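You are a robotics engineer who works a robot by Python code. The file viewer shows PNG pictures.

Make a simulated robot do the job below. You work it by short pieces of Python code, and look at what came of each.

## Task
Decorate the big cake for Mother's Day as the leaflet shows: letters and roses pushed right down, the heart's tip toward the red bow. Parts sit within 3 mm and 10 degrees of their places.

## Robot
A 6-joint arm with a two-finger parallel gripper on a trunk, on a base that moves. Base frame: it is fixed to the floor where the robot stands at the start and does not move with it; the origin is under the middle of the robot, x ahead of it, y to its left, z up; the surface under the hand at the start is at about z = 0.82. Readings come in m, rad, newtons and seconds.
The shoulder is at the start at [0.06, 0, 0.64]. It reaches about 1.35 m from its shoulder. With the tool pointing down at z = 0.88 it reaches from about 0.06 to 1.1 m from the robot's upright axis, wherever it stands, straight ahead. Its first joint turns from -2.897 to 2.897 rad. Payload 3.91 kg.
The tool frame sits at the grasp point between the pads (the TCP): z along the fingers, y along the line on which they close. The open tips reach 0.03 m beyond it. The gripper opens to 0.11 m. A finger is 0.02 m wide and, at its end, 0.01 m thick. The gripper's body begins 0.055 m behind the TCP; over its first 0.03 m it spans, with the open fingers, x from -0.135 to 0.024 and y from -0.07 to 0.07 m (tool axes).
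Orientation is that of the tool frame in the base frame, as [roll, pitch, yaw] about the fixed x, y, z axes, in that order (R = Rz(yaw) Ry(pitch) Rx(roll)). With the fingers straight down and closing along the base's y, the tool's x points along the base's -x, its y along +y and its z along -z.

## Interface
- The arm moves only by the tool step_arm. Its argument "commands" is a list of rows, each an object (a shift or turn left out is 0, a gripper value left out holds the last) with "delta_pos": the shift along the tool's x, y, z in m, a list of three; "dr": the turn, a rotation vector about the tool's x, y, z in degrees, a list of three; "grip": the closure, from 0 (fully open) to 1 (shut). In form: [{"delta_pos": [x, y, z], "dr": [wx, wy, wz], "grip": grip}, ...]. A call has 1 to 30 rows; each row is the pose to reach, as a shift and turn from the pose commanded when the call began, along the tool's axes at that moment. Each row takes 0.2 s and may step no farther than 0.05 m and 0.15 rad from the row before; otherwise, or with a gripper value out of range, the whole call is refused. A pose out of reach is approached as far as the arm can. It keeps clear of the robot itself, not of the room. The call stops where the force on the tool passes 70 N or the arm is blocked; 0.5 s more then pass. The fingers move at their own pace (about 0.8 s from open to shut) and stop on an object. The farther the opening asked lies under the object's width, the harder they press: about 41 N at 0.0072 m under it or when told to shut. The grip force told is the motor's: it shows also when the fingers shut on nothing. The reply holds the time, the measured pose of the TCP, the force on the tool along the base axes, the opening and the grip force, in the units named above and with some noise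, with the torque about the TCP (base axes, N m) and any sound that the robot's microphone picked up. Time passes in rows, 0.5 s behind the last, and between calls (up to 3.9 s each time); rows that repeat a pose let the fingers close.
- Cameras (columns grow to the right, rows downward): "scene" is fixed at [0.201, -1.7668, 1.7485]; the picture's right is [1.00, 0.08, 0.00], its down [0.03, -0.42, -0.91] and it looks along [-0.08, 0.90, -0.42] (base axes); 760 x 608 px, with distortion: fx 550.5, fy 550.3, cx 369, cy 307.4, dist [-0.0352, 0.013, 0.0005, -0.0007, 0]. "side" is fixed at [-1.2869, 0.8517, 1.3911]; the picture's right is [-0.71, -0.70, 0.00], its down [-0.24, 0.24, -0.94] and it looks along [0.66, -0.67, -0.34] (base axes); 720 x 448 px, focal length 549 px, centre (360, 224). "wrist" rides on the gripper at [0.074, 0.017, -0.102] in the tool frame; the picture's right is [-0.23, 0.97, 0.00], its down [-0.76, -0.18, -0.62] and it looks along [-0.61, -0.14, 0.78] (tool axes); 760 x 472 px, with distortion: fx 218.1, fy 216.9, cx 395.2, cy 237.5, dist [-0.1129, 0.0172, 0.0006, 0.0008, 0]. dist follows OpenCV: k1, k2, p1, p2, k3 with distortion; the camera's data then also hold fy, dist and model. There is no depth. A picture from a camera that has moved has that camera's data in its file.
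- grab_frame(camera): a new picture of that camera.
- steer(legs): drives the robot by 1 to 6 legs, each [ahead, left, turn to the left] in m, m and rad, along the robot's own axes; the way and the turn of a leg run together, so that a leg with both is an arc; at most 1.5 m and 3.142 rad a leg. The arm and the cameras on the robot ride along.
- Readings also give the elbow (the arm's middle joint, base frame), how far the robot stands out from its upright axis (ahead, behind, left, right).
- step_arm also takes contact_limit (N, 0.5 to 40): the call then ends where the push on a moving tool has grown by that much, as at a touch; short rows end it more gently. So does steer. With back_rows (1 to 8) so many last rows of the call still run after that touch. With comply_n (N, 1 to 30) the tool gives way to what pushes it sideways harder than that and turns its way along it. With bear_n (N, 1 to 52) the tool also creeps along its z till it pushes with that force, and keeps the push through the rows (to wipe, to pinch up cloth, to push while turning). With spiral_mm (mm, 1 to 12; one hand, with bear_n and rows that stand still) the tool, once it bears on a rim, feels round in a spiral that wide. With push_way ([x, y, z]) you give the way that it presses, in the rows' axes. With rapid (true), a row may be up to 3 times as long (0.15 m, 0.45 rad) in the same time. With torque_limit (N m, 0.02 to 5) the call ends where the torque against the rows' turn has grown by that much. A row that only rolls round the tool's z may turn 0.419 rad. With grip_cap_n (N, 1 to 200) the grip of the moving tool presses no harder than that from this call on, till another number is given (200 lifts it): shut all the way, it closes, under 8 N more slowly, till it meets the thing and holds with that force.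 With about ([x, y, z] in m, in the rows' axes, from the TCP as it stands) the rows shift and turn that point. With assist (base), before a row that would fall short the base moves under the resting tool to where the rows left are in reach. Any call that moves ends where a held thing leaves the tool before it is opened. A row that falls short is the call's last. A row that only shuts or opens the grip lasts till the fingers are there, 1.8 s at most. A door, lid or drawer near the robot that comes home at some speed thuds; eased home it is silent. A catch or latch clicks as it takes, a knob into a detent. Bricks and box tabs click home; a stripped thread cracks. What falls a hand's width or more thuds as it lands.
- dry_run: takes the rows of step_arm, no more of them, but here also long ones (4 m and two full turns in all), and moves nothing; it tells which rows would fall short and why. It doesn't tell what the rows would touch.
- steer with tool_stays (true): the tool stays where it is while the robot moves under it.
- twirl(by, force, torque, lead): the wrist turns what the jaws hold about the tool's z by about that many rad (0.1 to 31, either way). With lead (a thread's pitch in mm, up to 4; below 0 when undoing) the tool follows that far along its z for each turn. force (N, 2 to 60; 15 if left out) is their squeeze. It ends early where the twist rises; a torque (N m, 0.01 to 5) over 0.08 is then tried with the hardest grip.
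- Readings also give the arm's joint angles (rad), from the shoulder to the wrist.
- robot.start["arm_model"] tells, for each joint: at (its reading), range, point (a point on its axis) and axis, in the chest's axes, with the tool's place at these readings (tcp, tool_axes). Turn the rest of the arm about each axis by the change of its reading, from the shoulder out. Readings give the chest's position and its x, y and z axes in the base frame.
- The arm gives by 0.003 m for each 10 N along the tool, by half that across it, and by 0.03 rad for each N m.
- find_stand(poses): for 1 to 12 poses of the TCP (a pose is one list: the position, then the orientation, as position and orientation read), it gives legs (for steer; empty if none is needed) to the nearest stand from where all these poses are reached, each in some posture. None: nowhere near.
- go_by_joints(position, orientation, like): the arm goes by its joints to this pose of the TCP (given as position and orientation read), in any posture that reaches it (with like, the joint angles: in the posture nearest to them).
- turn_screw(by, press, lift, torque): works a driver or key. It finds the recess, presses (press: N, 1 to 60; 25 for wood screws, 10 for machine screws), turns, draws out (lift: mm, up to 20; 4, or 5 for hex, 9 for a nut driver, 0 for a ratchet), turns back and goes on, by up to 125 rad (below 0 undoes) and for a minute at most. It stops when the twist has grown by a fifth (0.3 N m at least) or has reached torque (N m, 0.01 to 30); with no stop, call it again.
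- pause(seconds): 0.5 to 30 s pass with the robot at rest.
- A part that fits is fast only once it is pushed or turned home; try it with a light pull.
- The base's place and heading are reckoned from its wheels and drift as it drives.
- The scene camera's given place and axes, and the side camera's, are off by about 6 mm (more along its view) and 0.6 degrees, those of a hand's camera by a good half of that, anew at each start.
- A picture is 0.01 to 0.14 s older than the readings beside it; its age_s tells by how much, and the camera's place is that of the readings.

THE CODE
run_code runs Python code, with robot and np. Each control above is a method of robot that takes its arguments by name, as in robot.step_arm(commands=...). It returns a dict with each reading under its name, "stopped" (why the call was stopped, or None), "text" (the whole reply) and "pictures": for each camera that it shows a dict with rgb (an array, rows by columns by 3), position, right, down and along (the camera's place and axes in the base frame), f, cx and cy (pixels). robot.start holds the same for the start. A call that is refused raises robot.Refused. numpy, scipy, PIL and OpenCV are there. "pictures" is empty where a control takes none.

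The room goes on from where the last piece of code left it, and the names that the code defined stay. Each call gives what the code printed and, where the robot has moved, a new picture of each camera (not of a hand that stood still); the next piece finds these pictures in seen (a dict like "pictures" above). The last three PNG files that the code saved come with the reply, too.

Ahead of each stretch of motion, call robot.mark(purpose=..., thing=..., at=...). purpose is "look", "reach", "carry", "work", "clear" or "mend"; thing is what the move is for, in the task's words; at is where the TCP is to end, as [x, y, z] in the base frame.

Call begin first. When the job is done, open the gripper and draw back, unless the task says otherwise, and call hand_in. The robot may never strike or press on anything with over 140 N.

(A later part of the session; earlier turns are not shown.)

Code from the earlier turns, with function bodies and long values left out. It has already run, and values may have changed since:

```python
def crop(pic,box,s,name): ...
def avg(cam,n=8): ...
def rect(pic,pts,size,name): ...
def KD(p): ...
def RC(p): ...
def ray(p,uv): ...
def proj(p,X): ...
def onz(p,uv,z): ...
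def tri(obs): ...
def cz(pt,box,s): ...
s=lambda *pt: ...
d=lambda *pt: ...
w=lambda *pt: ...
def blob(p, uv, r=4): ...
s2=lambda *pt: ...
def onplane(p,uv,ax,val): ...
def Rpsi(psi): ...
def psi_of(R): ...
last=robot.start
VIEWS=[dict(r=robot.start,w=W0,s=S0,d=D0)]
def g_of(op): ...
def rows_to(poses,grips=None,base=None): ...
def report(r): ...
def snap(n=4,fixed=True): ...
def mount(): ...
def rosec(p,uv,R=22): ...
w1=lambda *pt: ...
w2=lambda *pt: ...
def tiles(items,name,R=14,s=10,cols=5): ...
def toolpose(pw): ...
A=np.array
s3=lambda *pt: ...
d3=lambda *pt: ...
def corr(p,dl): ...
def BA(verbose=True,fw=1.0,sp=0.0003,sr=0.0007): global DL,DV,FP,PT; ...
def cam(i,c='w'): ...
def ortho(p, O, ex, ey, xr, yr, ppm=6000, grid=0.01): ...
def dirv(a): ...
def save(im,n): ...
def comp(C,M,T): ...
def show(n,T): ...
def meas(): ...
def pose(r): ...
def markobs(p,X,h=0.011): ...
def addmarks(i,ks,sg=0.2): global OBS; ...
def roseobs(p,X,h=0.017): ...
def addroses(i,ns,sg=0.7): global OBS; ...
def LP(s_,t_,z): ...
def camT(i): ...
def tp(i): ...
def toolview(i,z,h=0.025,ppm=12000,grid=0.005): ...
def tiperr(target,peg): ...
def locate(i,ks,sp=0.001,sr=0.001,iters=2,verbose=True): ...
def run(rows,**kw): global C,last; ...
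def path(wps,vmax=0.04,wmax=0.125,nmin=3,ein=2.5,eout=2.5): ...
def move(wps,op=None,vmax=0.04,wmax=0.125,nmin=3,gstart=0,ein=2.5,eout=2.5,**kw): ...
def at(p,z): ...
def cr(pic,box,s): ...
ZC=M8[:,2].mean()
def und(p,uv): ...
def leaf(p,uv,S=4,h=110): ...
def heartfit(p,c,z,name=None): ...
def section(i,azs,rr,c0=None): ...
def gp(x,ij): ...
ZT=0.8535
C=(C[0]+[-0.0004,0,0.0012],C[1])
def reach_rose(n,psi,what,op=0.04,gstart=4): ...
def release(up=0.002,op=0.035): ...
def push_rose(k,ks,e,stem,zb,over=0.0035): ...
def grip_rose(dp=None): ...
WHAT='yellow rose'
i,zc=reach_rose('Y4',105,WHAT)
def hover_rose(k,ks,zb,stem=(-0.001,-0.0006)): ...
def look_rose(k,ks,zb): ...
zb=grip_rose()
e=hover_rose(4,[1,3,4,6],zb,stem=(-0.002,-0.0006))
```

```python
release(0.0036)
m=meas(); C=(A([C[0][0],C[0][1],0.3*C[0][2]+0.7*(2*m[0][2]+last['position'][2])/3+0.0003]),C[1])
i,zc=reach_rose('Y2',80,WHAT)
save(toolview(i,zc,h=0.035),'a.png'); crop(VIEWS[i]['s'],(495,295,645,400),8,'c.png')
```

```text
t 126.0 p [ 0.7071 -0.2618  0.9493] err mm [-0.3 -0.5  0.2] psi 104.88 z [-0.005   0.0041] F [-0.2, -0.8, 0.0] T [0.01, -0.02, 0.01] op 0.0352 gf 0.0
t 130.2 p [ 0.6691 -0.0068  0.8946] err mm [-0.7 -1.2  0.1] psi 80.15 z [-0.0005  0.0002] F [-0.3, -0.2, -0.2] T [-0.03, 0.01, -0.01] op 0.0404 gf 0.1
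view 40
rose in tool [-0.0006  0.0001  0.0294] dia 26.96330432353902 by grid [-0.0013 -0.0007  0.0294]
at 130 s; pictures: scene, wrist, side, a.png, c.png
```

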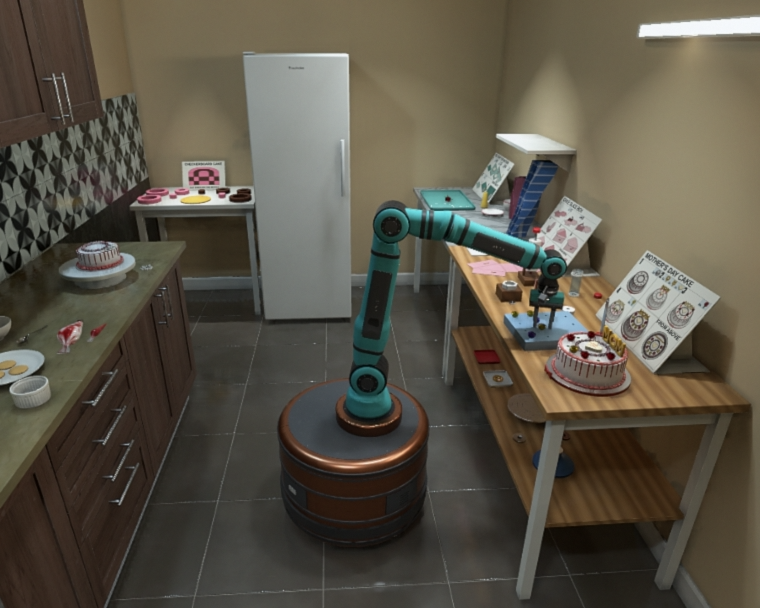

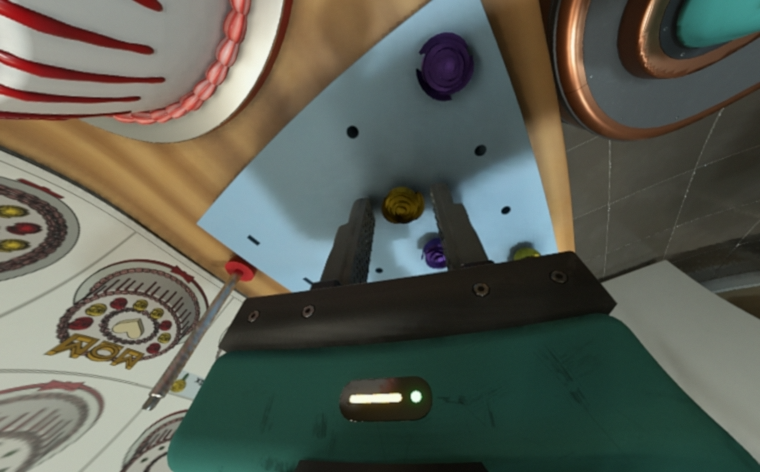

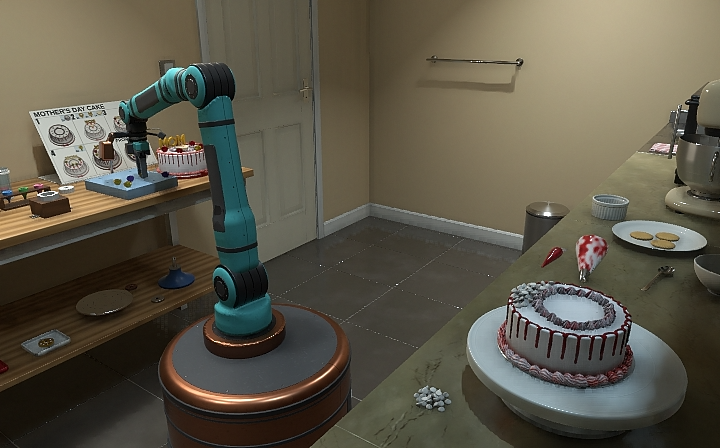

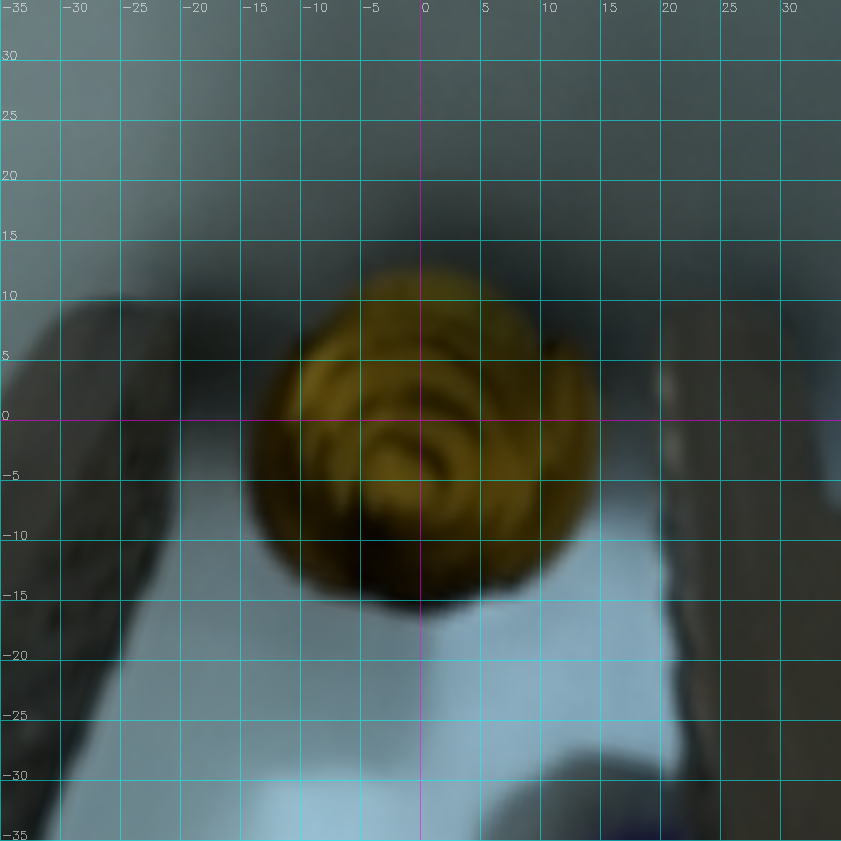

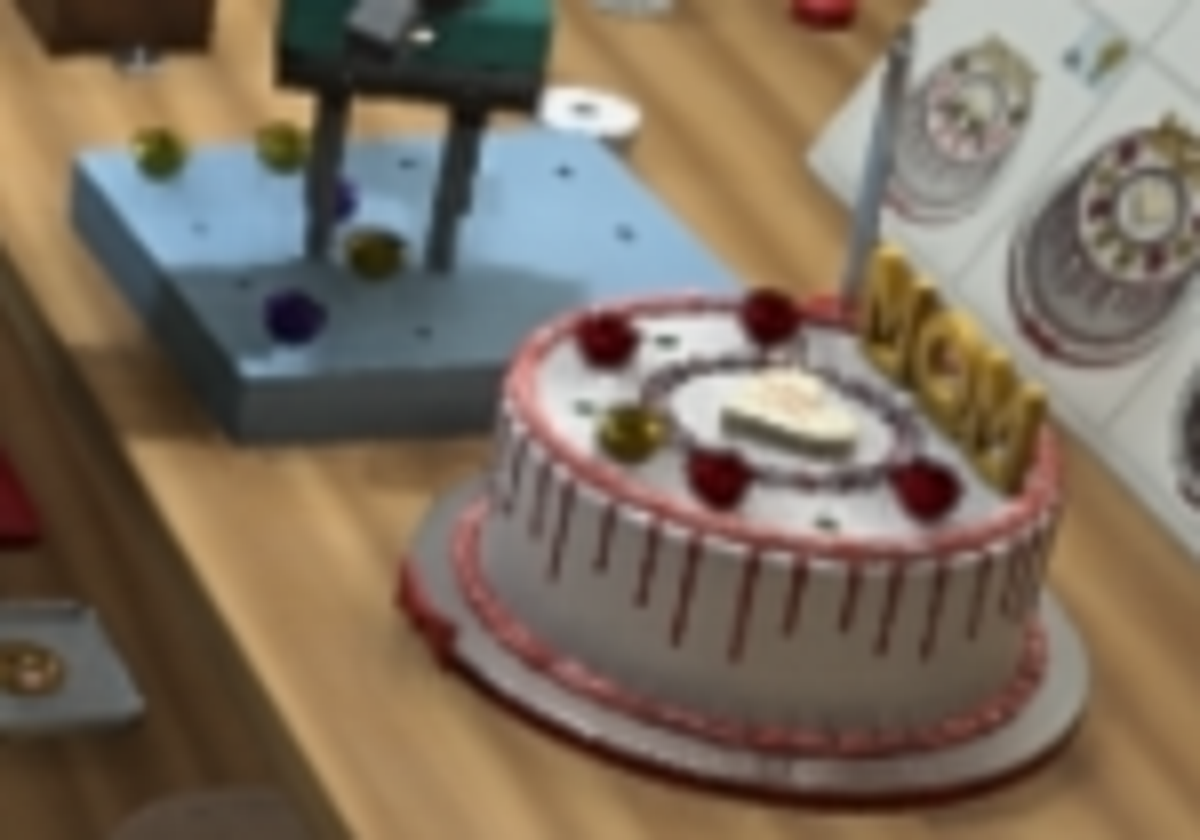

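```python
C=(C[0]+[-0.0003,-0.001,0],C[1])
zb=grip_rose()
e=hover_rose(3,[1,3,6],zb,stem=(-0.0007,-0.0006))
```

```text
t 131.4 p [ 0.6693 -0.0067  0.894 ] err mm [-0.2 -0.1 -0.5] psi 79.96 z [-0.0028 -0.0002] F [0.2, -0.4, 0.3] T [0.02, 0.0, 0.01] op 0.0274 gf 8.6
   > mean force: [-0.33, 0.14, 0.09]
zb 0.04076195241713554
t 135.0 p [ 0.7011 -0.2234  0.9945] err mm [ 0.1 -0.6  0.4] psi 79.96 z [-0.0018  0.0001] F [0.4, -0.1, -0.9] T [0.01, -0.02, 0.01] op 0.0274 gf 9.1
view 41
located on [3, 6] max px 0.03 [ 0.0007  0.0005  0.0001 -0.0001  0.0002 -0.0001]
[ 0.7011 -0.2232  0.9946] hole in tool [-0.0004 -0.0008  0.0853]
at 135 s; pictures: scene, wrist, side, a.png
```

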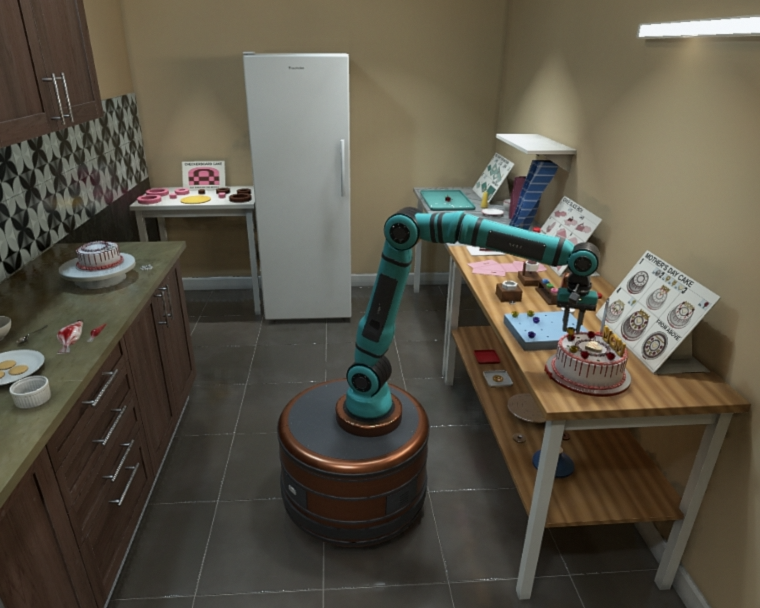

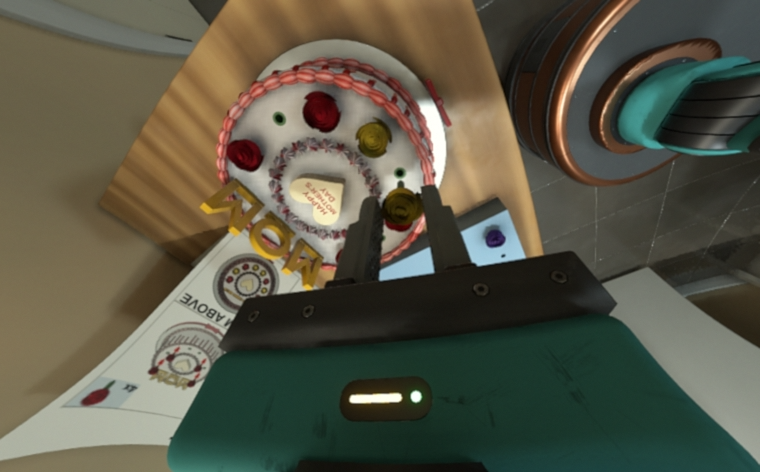

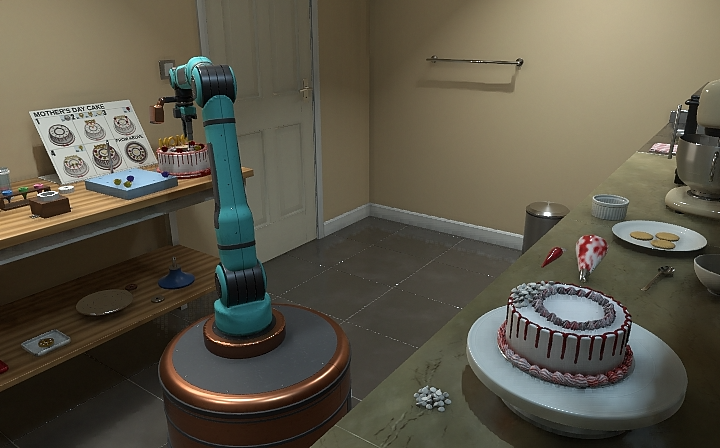

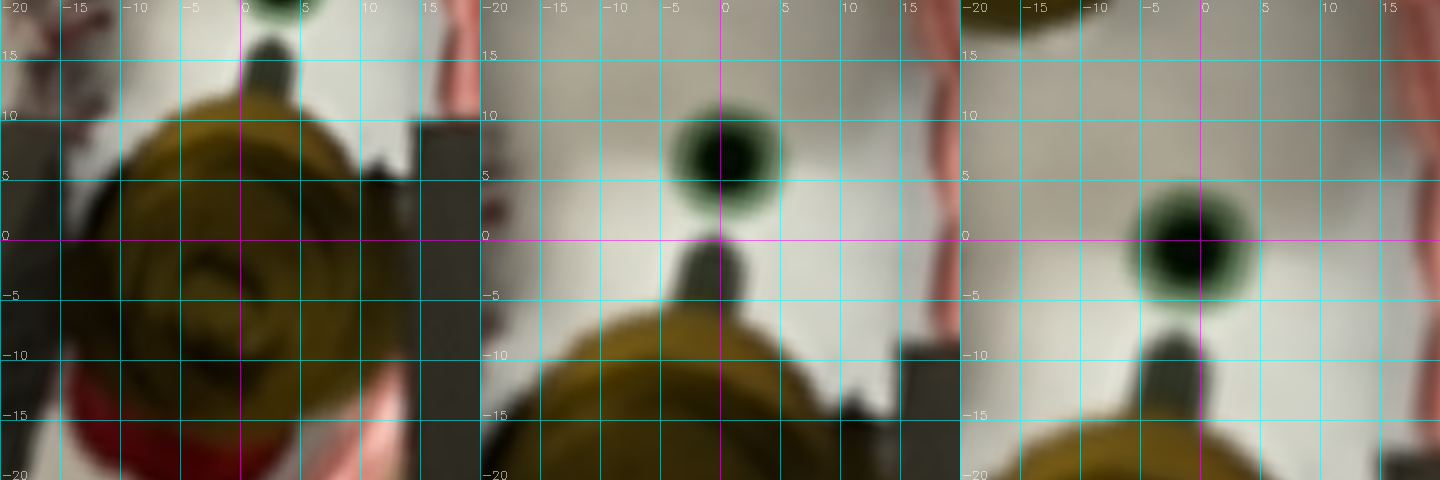

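```python
e2=push_rose(3,[1,6],A([-0.0006,-0.0008,e[2]]),(-0.0005,-0.0005),zb,over=0.004)
```

```text
t 138.2 p [ 0.7024 -0.2218  0.9485] err mm [1.1 1.  2.9] psi 80.04 z [-0.0038  0.0015] F [-0.5, -0.7, 1.5] T [0.01, -0.03, -0.05] op 0.0274 gf 9.5
   > stopped in row 12: the force on the tool changed by as much as was asked; the commanded pose now lies on the row's line, as far along as the tool got
view 42
located on [6] max px 0.00 [-0.0004 -0.0009 -0.0008  0.     -0.      0.    ]
[ 0.7025 -0.2229  0.9488] hole in tool [0.0002 0.0007 0.0394]
at 138 s; pictures: scene, wrist, side, a.png, b.png
```

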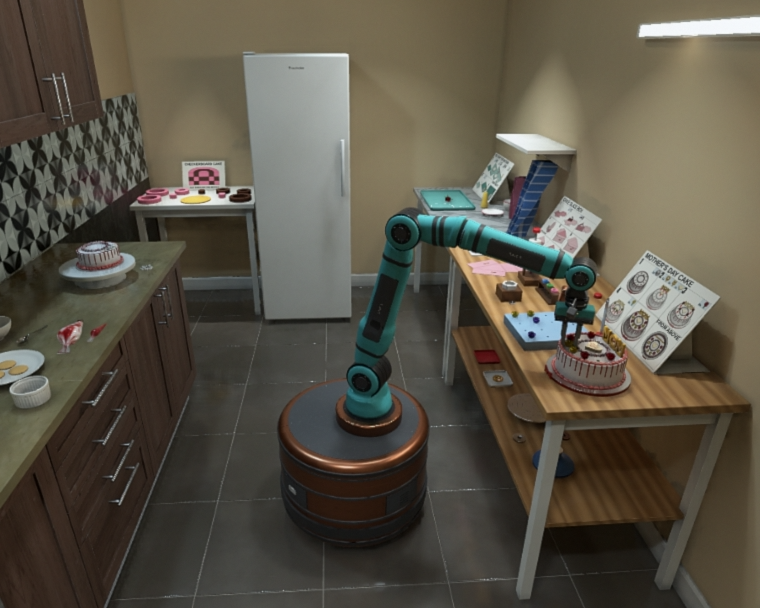

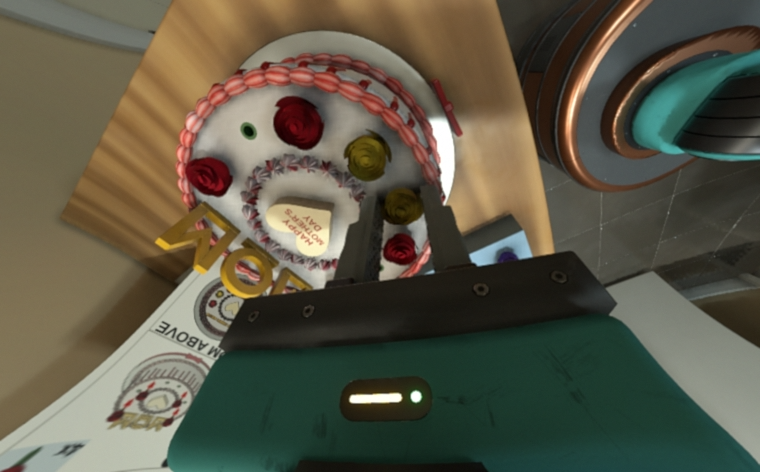

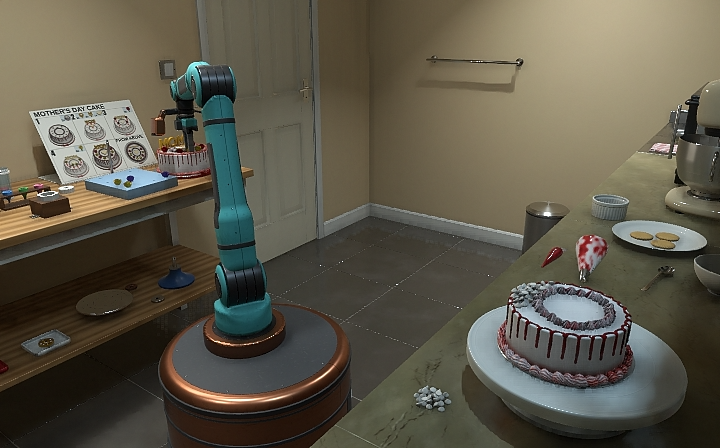

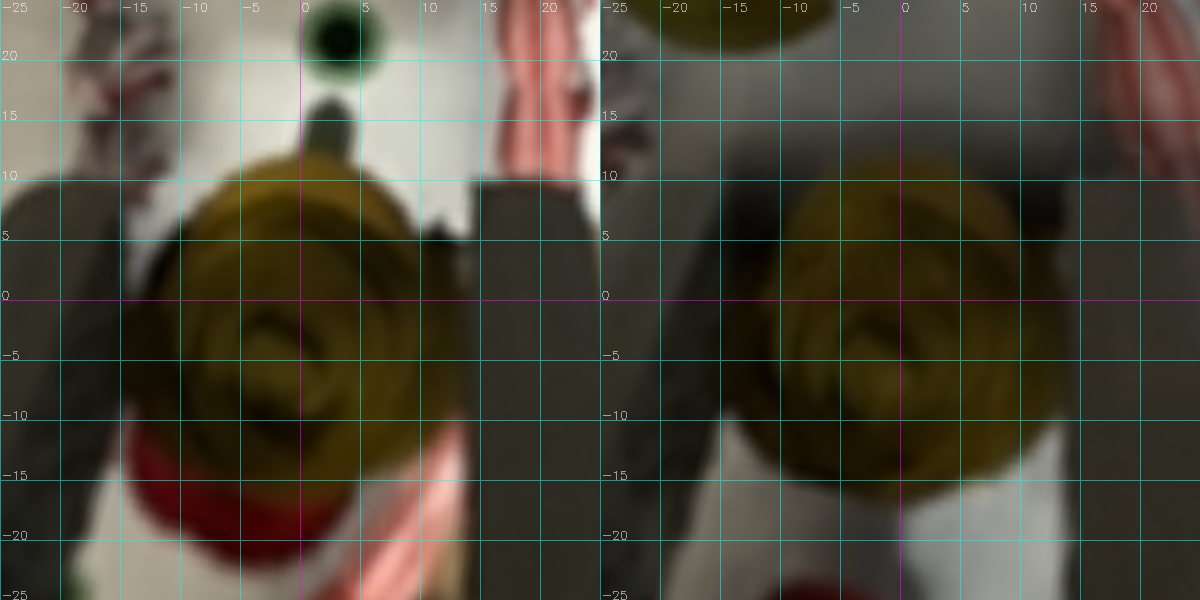

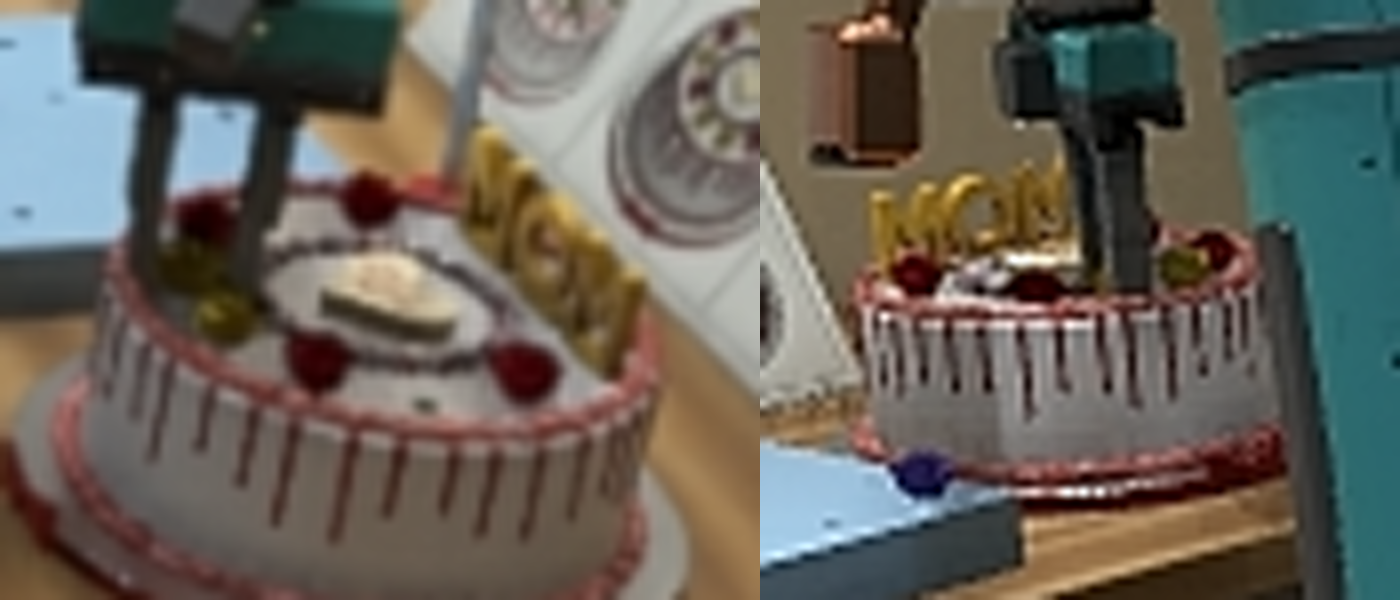

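```python
def resync():
    global C
    m=meas(); C=(A([C[0][0],C[0][1],0.3*C[0][2]+0.7*(2*m[0][2]+last['position'][2])/3+0.0003]),C[1])
release(0.0015); resync()
i,zc=reach_rose('Y3',25,WHAT)
save(toolview(i,zc,h=0.035),'a.png'); crop(VIEWS[i]['s'],(495,295,645,400),8,'c.png')
```

```text
t 139.1 p [ 0.7015 -0.2225  0.9493] err mm [ 0.2  0.3 -0.7] psi 80.01 z [-0.005   0.0026] F [0.5, -0.5, 0.4] T [0.01, 0.02, 0.0] op 0.0347 gf 0.1
t 143.5 p [0.6486 0.0994 0.8949] err mm [-0.4  0.2  0.4] psi 25.19 z [-0.0032 -0.0022] F [-0.2, 0.1, 0.4] T [0.01, 0.0, -0.03] op 0.0406 gf 0.1
view 43
rose in tool [-0.0005 -0.0019  0.0298] dia 25.988999859384915 by grid [-0.0006 -0.0001  0.0298]
at 143 s; pictures: scene, wrist, side, a.png, c.png
```

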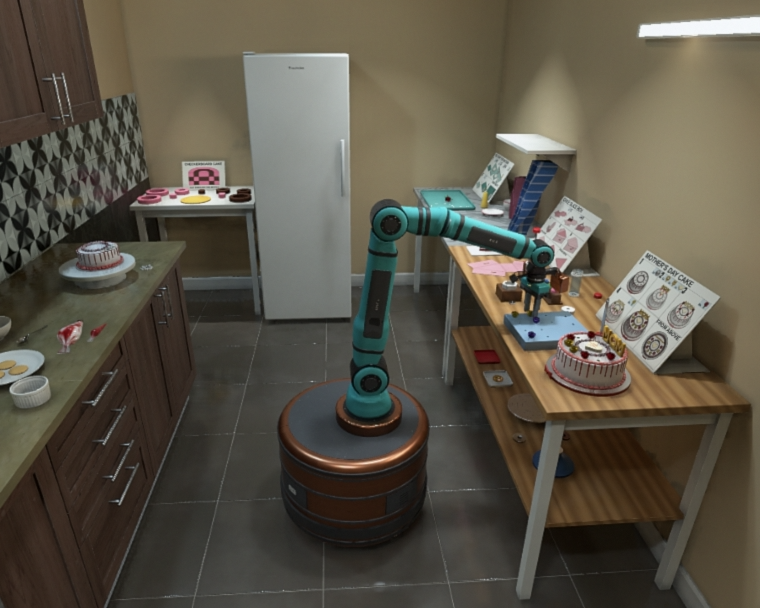

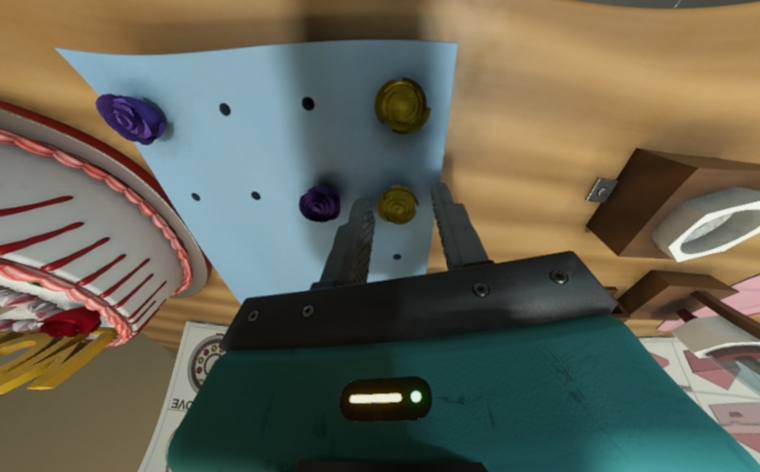

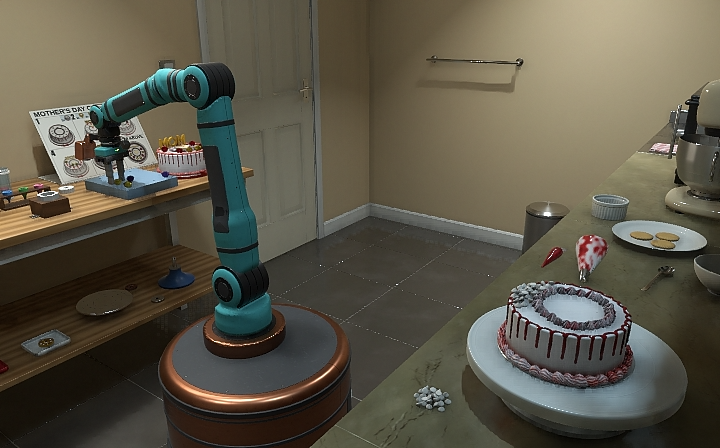

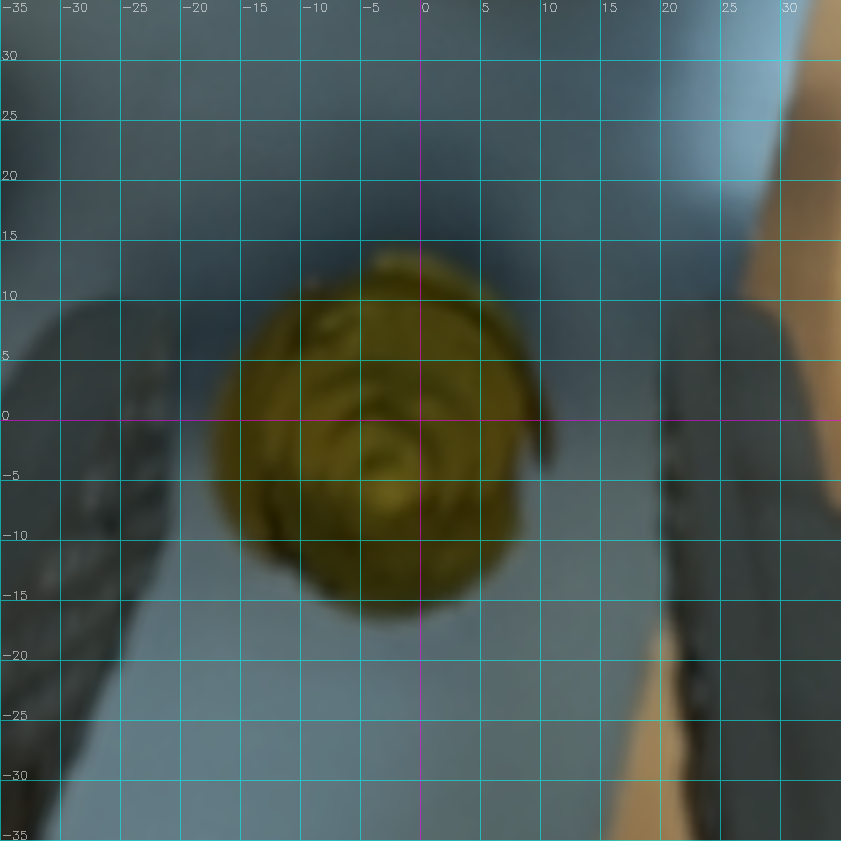

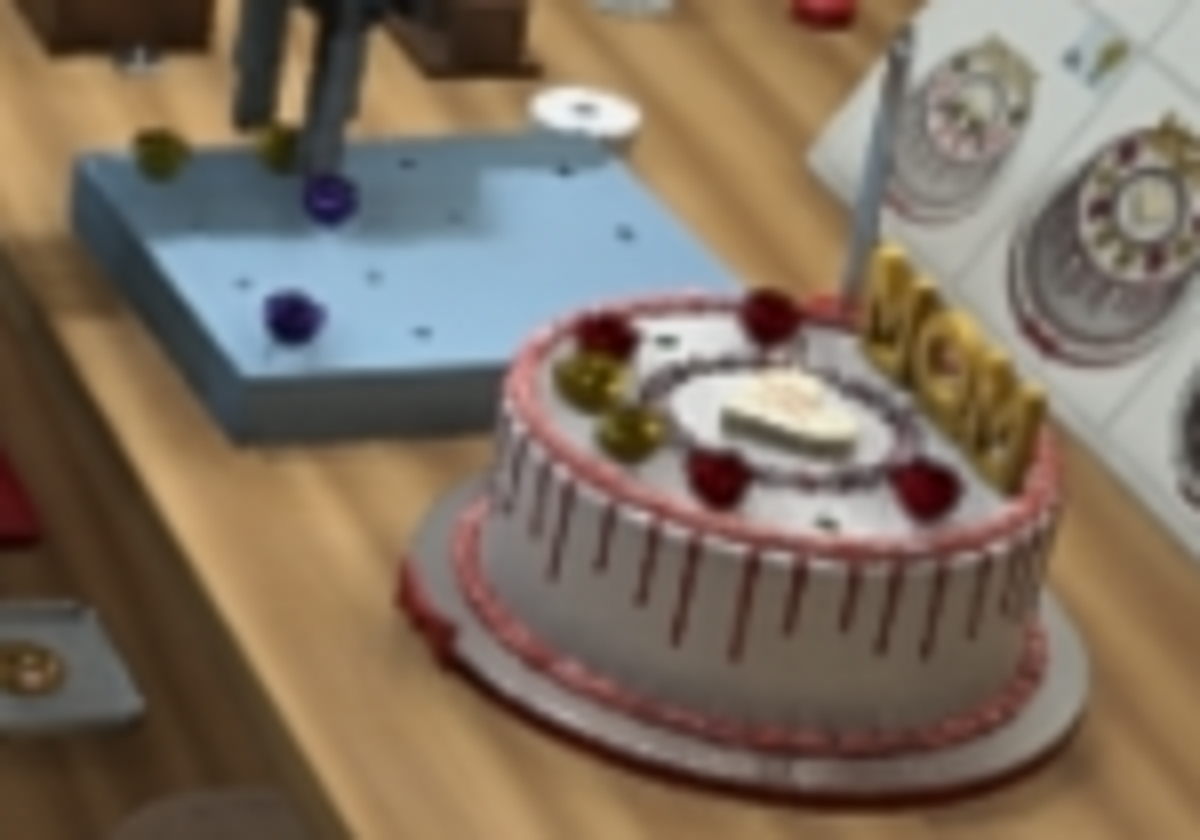

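```python
zb=grip_rose([0,-0.0017,0.0007])
e=hover_rose(1,[1,6],zb,stem=(-0.0004,-0.0006))
```

```text
t 144.9 p [0.6484 0.098  0.8949] err mm [-1.3  0.3  1.1] psi 25.06 z [-0.0025 -0.0019] F [-0.4, 0.1, 1.4] T [0.0, 0.02, 0.03] op 0.0275 gf 7.3
zb 0.04116673129337123
t 149.0 p [ 0.7472 -0.1612  0.9941] err mm [-0.2  1.  -0.4] psi 25.10 z [-0.0039 -0.0033] F [0.7, -0.1, -0.6] T [0.0, 0.0, -0.02] op 0.0275 gf 6.8
view 44
located on [1, 6] max px 0.19 [-0.0003 -0.0006  0.0002  0.0001  0.0002 -0.0012]
[ 0.7473 -0.1616  0.9939] hole in tool [-0.0004 -0.0016  0.0846]
at 149 s; pictures: scene, wrist, side, a.png
```

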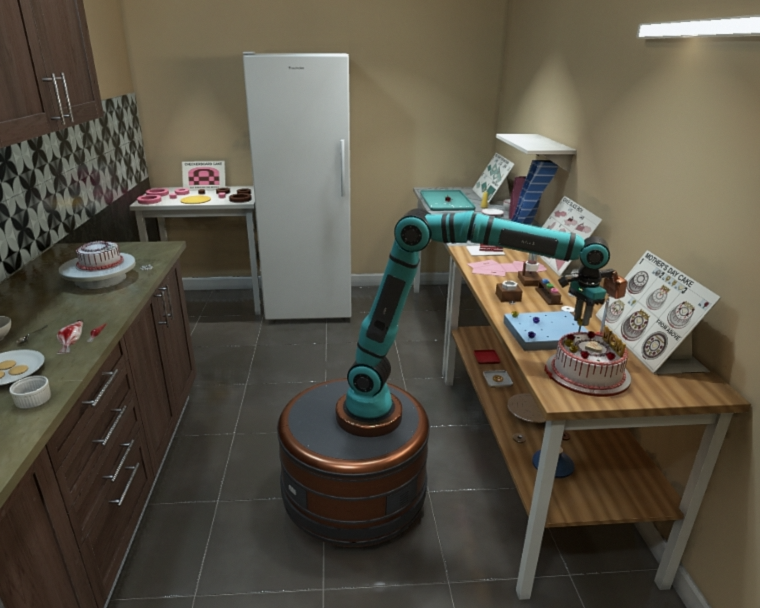

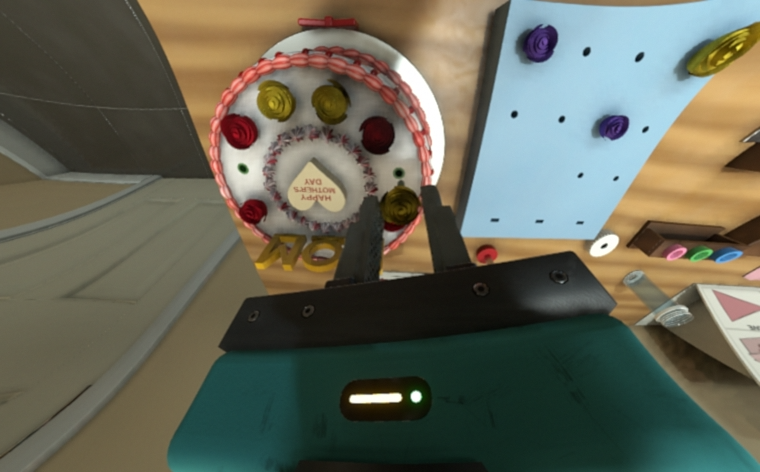

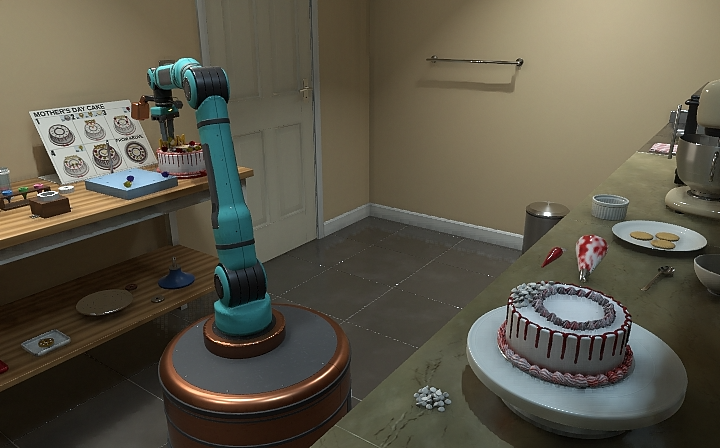

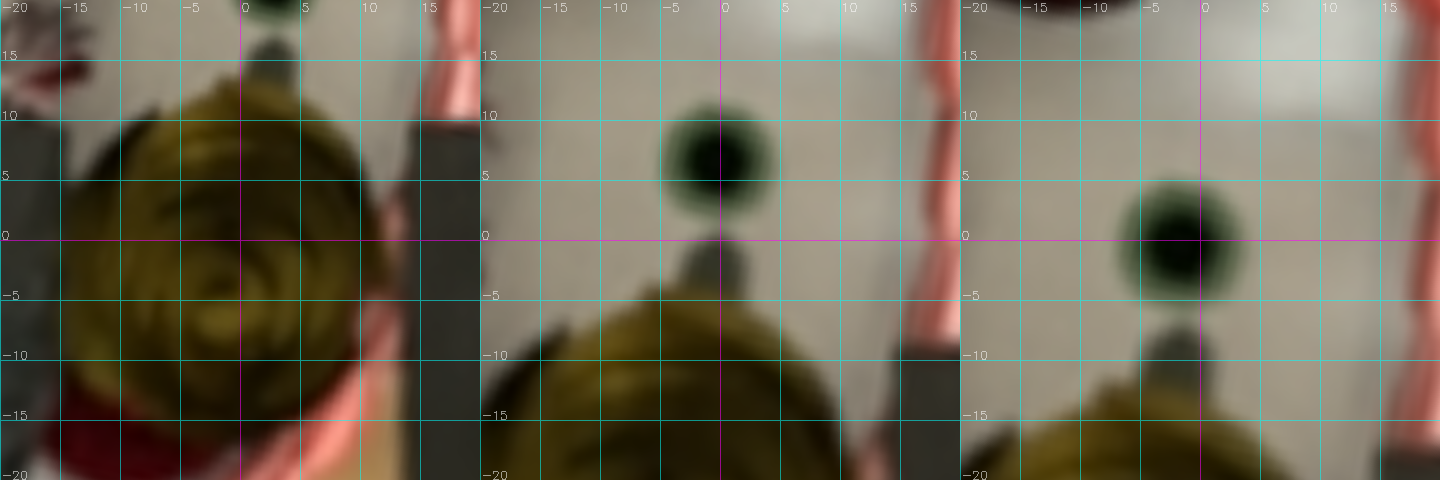

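```python
e2=push_rose(1,[6],A([-0.0003,-0.0016,e[2]]),(-0.0005,-0.0003),zb,over=0.004)
```

```text
t 152.2 p [ 0.7472 -0.1616  0.9496] err mm [-0.4  1.7  2.6] psi 25.07 z [-0.0007 -0.0028] F [0.2, -0.8, 0.1] T [-0.03, -0.01, 0.0] op 0.0275 gf 7.5
   > stopped in row 12: the force on the tool changed by as much as was asked; the commanded pose now lies on the row's line, as far along as the tool got
view 45
located on [6] max px 0.00 [-0.0001  0.0006  0.     -0.     -0.     -0.    ]
[ 0.7474 -0.1616  0.95  ] hole in tool [ 0.0002 -0.0016  0.0407]
at 152 s; pictures: scene, wrist, side, a.png, b.png
```

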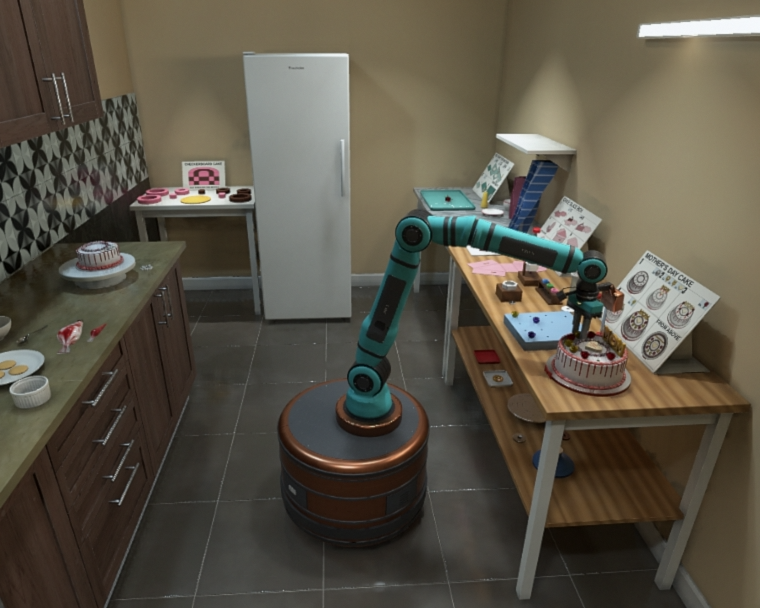

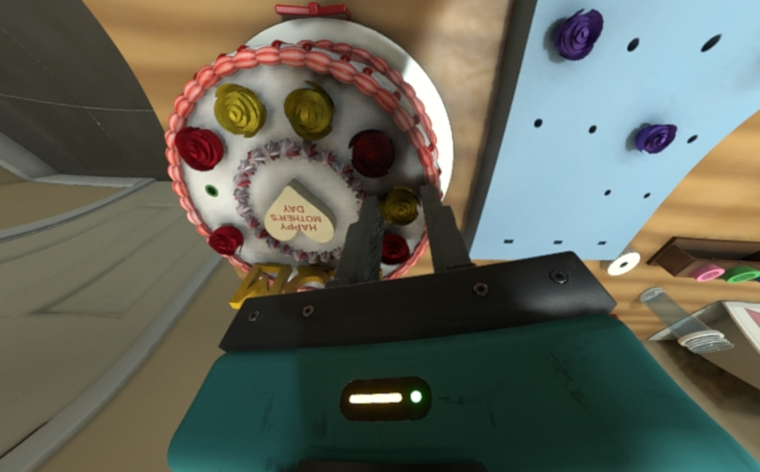

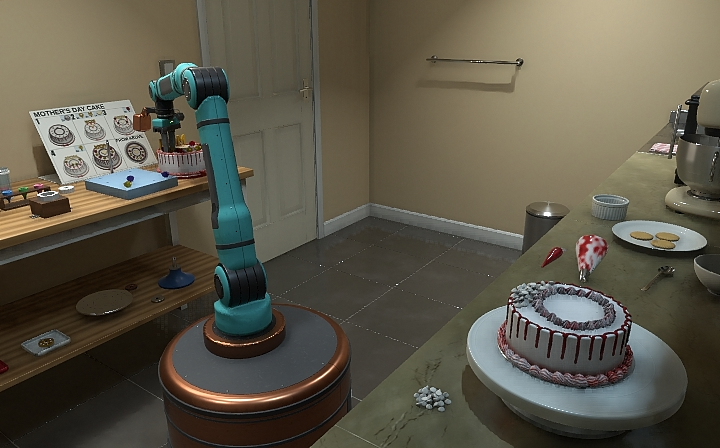

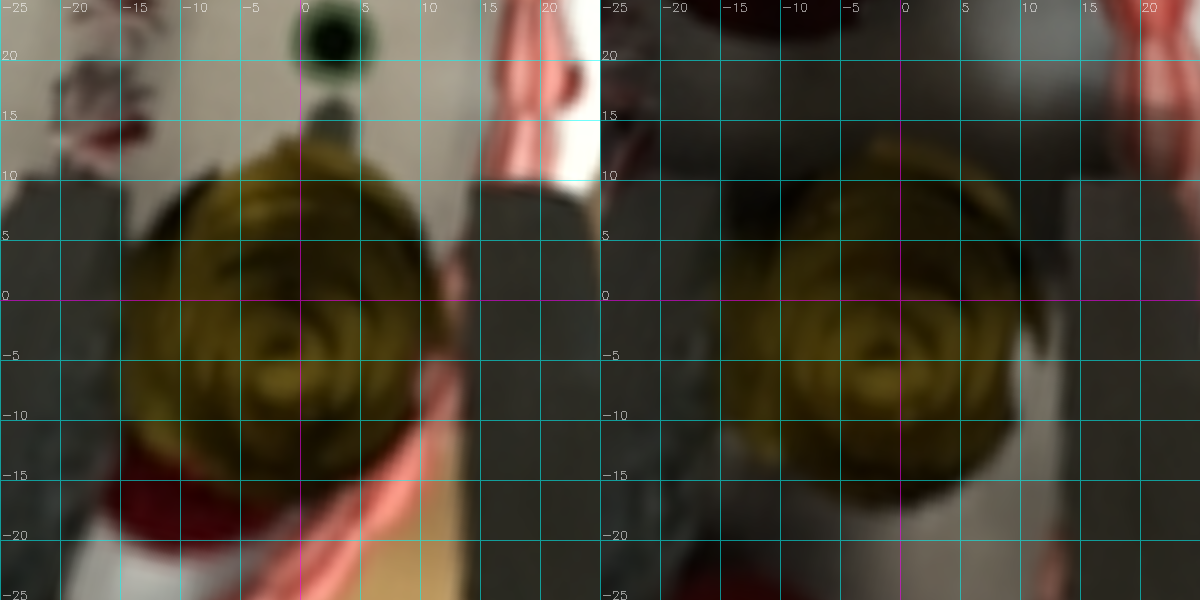

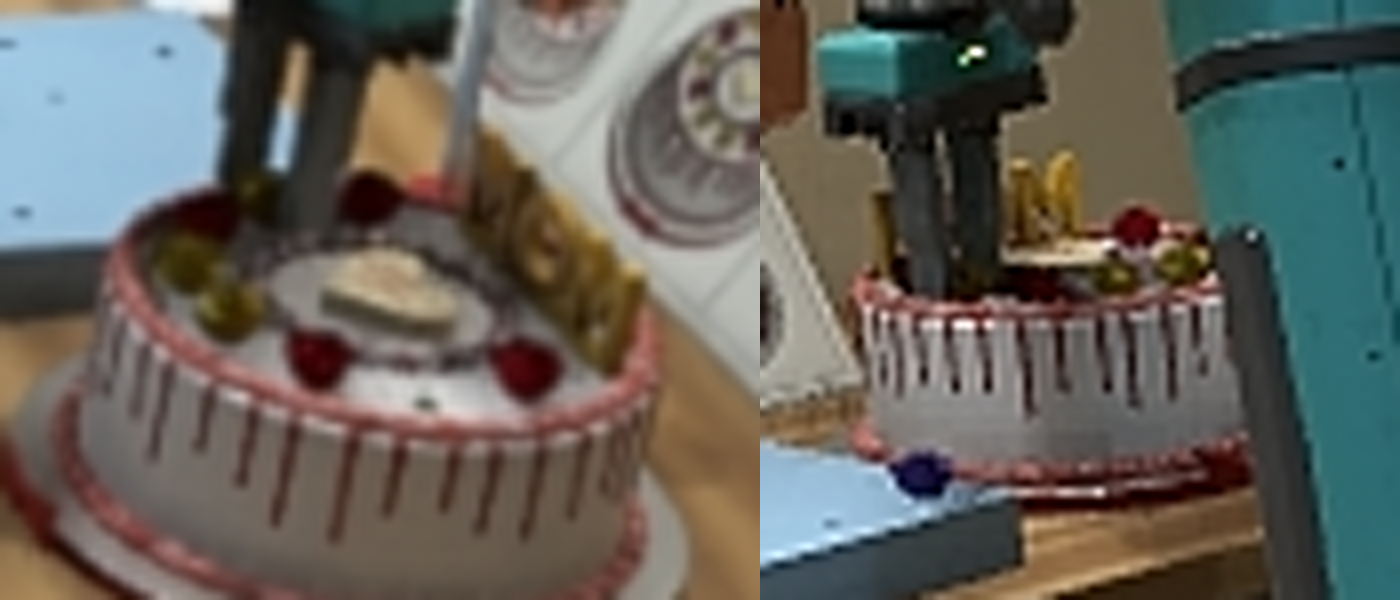

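```python
robot.mark(purpose='clear',thing=WHAT,at=at(C[0],0.985).tolist())
run([{'grip':g_of(0.035)}]); resync()
C=(C[0]+[0,0.001,0],C[1])
i,zc=reach_rose('Y1',8,WHAT)
save(toolview(i,zc,h=0.035),'a.png'); crop(VIEWS[i]['s'],(495,295,645,400),8,'c.png')
```

```text
t 152.9 p [ 0.7471 -0.162   0.9496] err mm [-0.6  1.3  0. ] psi 25.07 z [-0.0014 -0.0017] F [-0.1, -1.0, 2.3] T [0.01, 0.0, 0.01] op 0.0352 gf 0.1
   > mean force: [-0.04, -0.06, 0.62]
t 157.3 p [0.5903 0.0869 0.8947] err mm [-0.2 -0.7  0.2] psi 8.21 z [-0.001  -0.0012] F [0.7, 0.3, 0.0] T [-0.02, 0.0, 0.01] op 0.0402 gf 0.0
view 46
rose in tool [-0.0013 -0.0003  0.0296] dia 26.78041020519332 by grid [-0.0001  0.0007  0.0296]
at 157 s; pictures: scene, wrist, side, a.png, c.png
```

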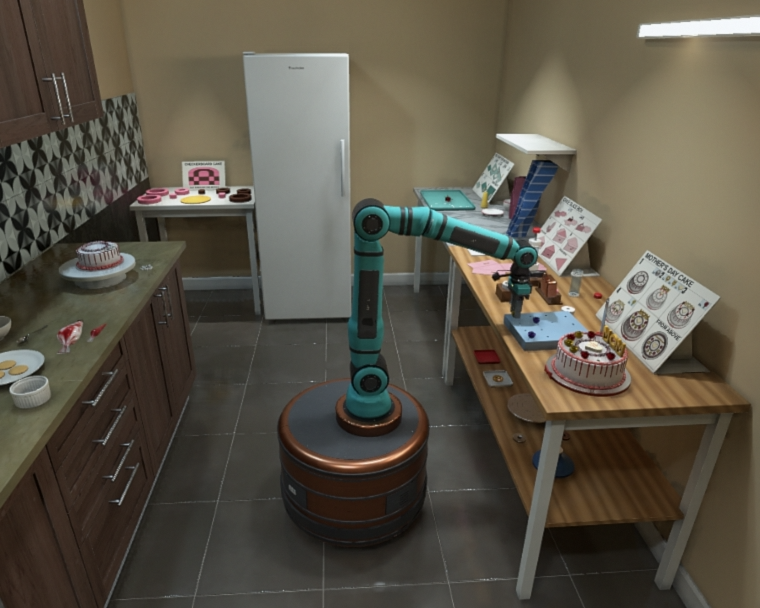

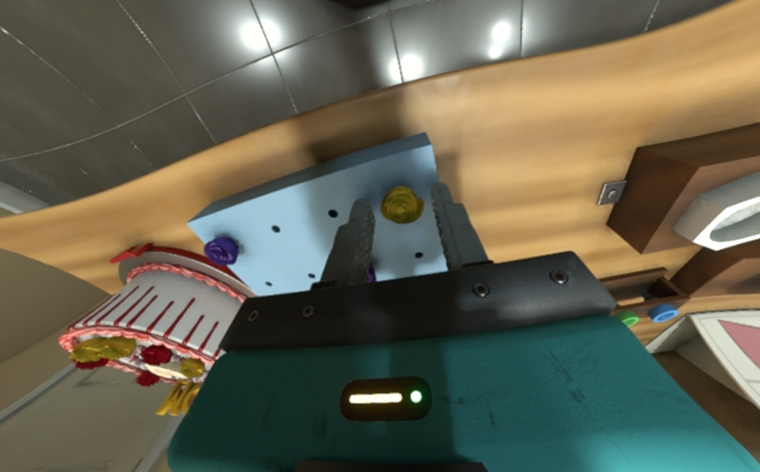

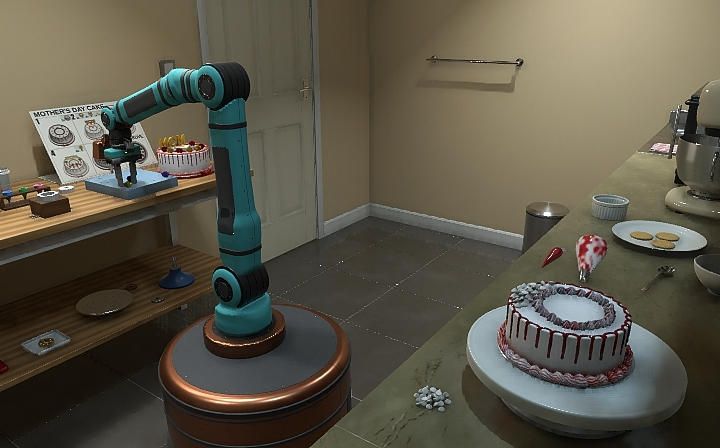

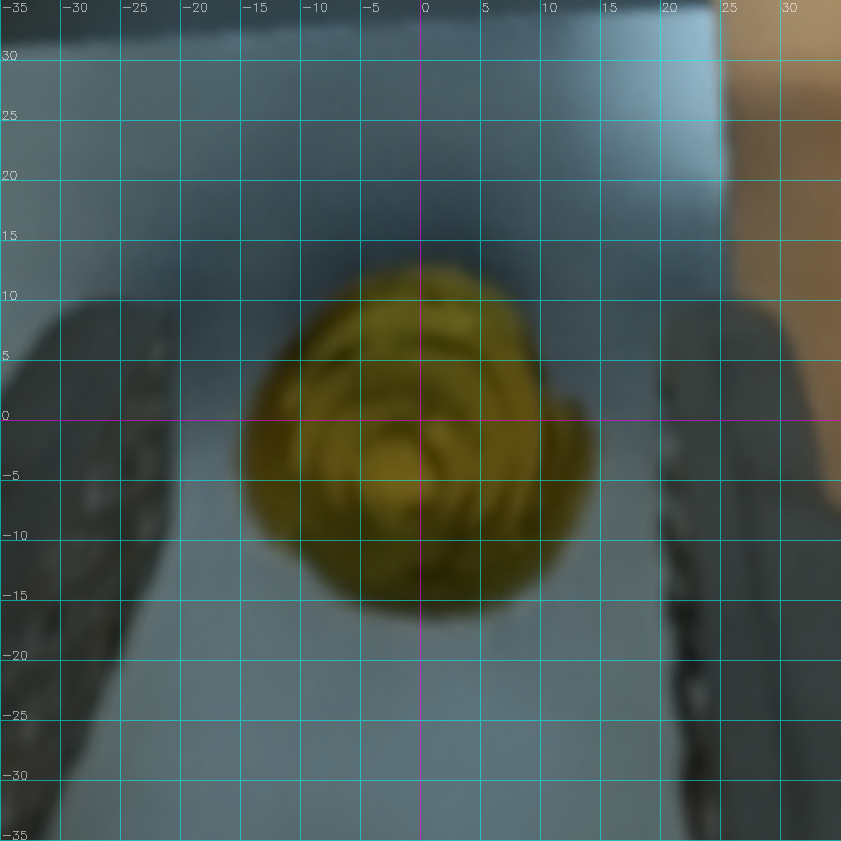

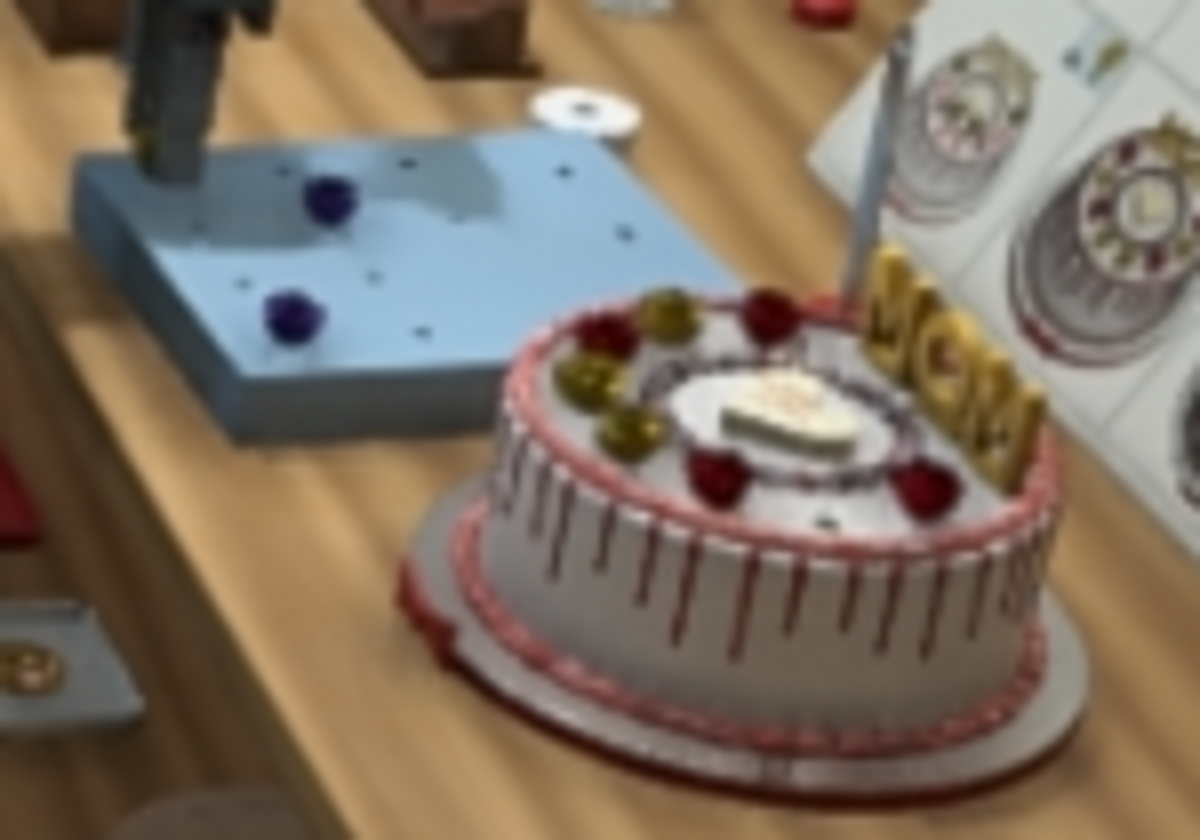

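```python
zb=grip_rose()
e=hover_rose(6,[6],zb,stem=(-0.0006,-0.0005))
```

```text
t 158.7 p [0.5892 0.0878 0.8949] err mm [-1.3  0.2  0.4] psi 8.12 z [ 0.0043 -0.0017] F [-0.2, -0.7, -0.8] T [0.02, 0.05, 0.0] op 0.0278 gf 8.7
   > mean force: [0.08, 0.07, 0.18]
zb 0.04134805699015687
t 163.4 p [ 0.7701 -0.3026  0.9946] err mm [-0.4 -0.6 -0.1] psi 8.09 z [0.0004 0.003 ] F [-0.8, 0.3, -0.9] T [0.0, 0.01, 0.01] op 0.0278 gf 8.7
view 47
located on [6] max px 0.01 [ 0.0008  0.0002  0.     -0.      0.0001  0.    ]
[ 0.7706 -0.302   0.9948] hole in tool [-0.0003 -0.0014  0.0855]
at 163 s; pictures: scene, wrist, side, a.png
```

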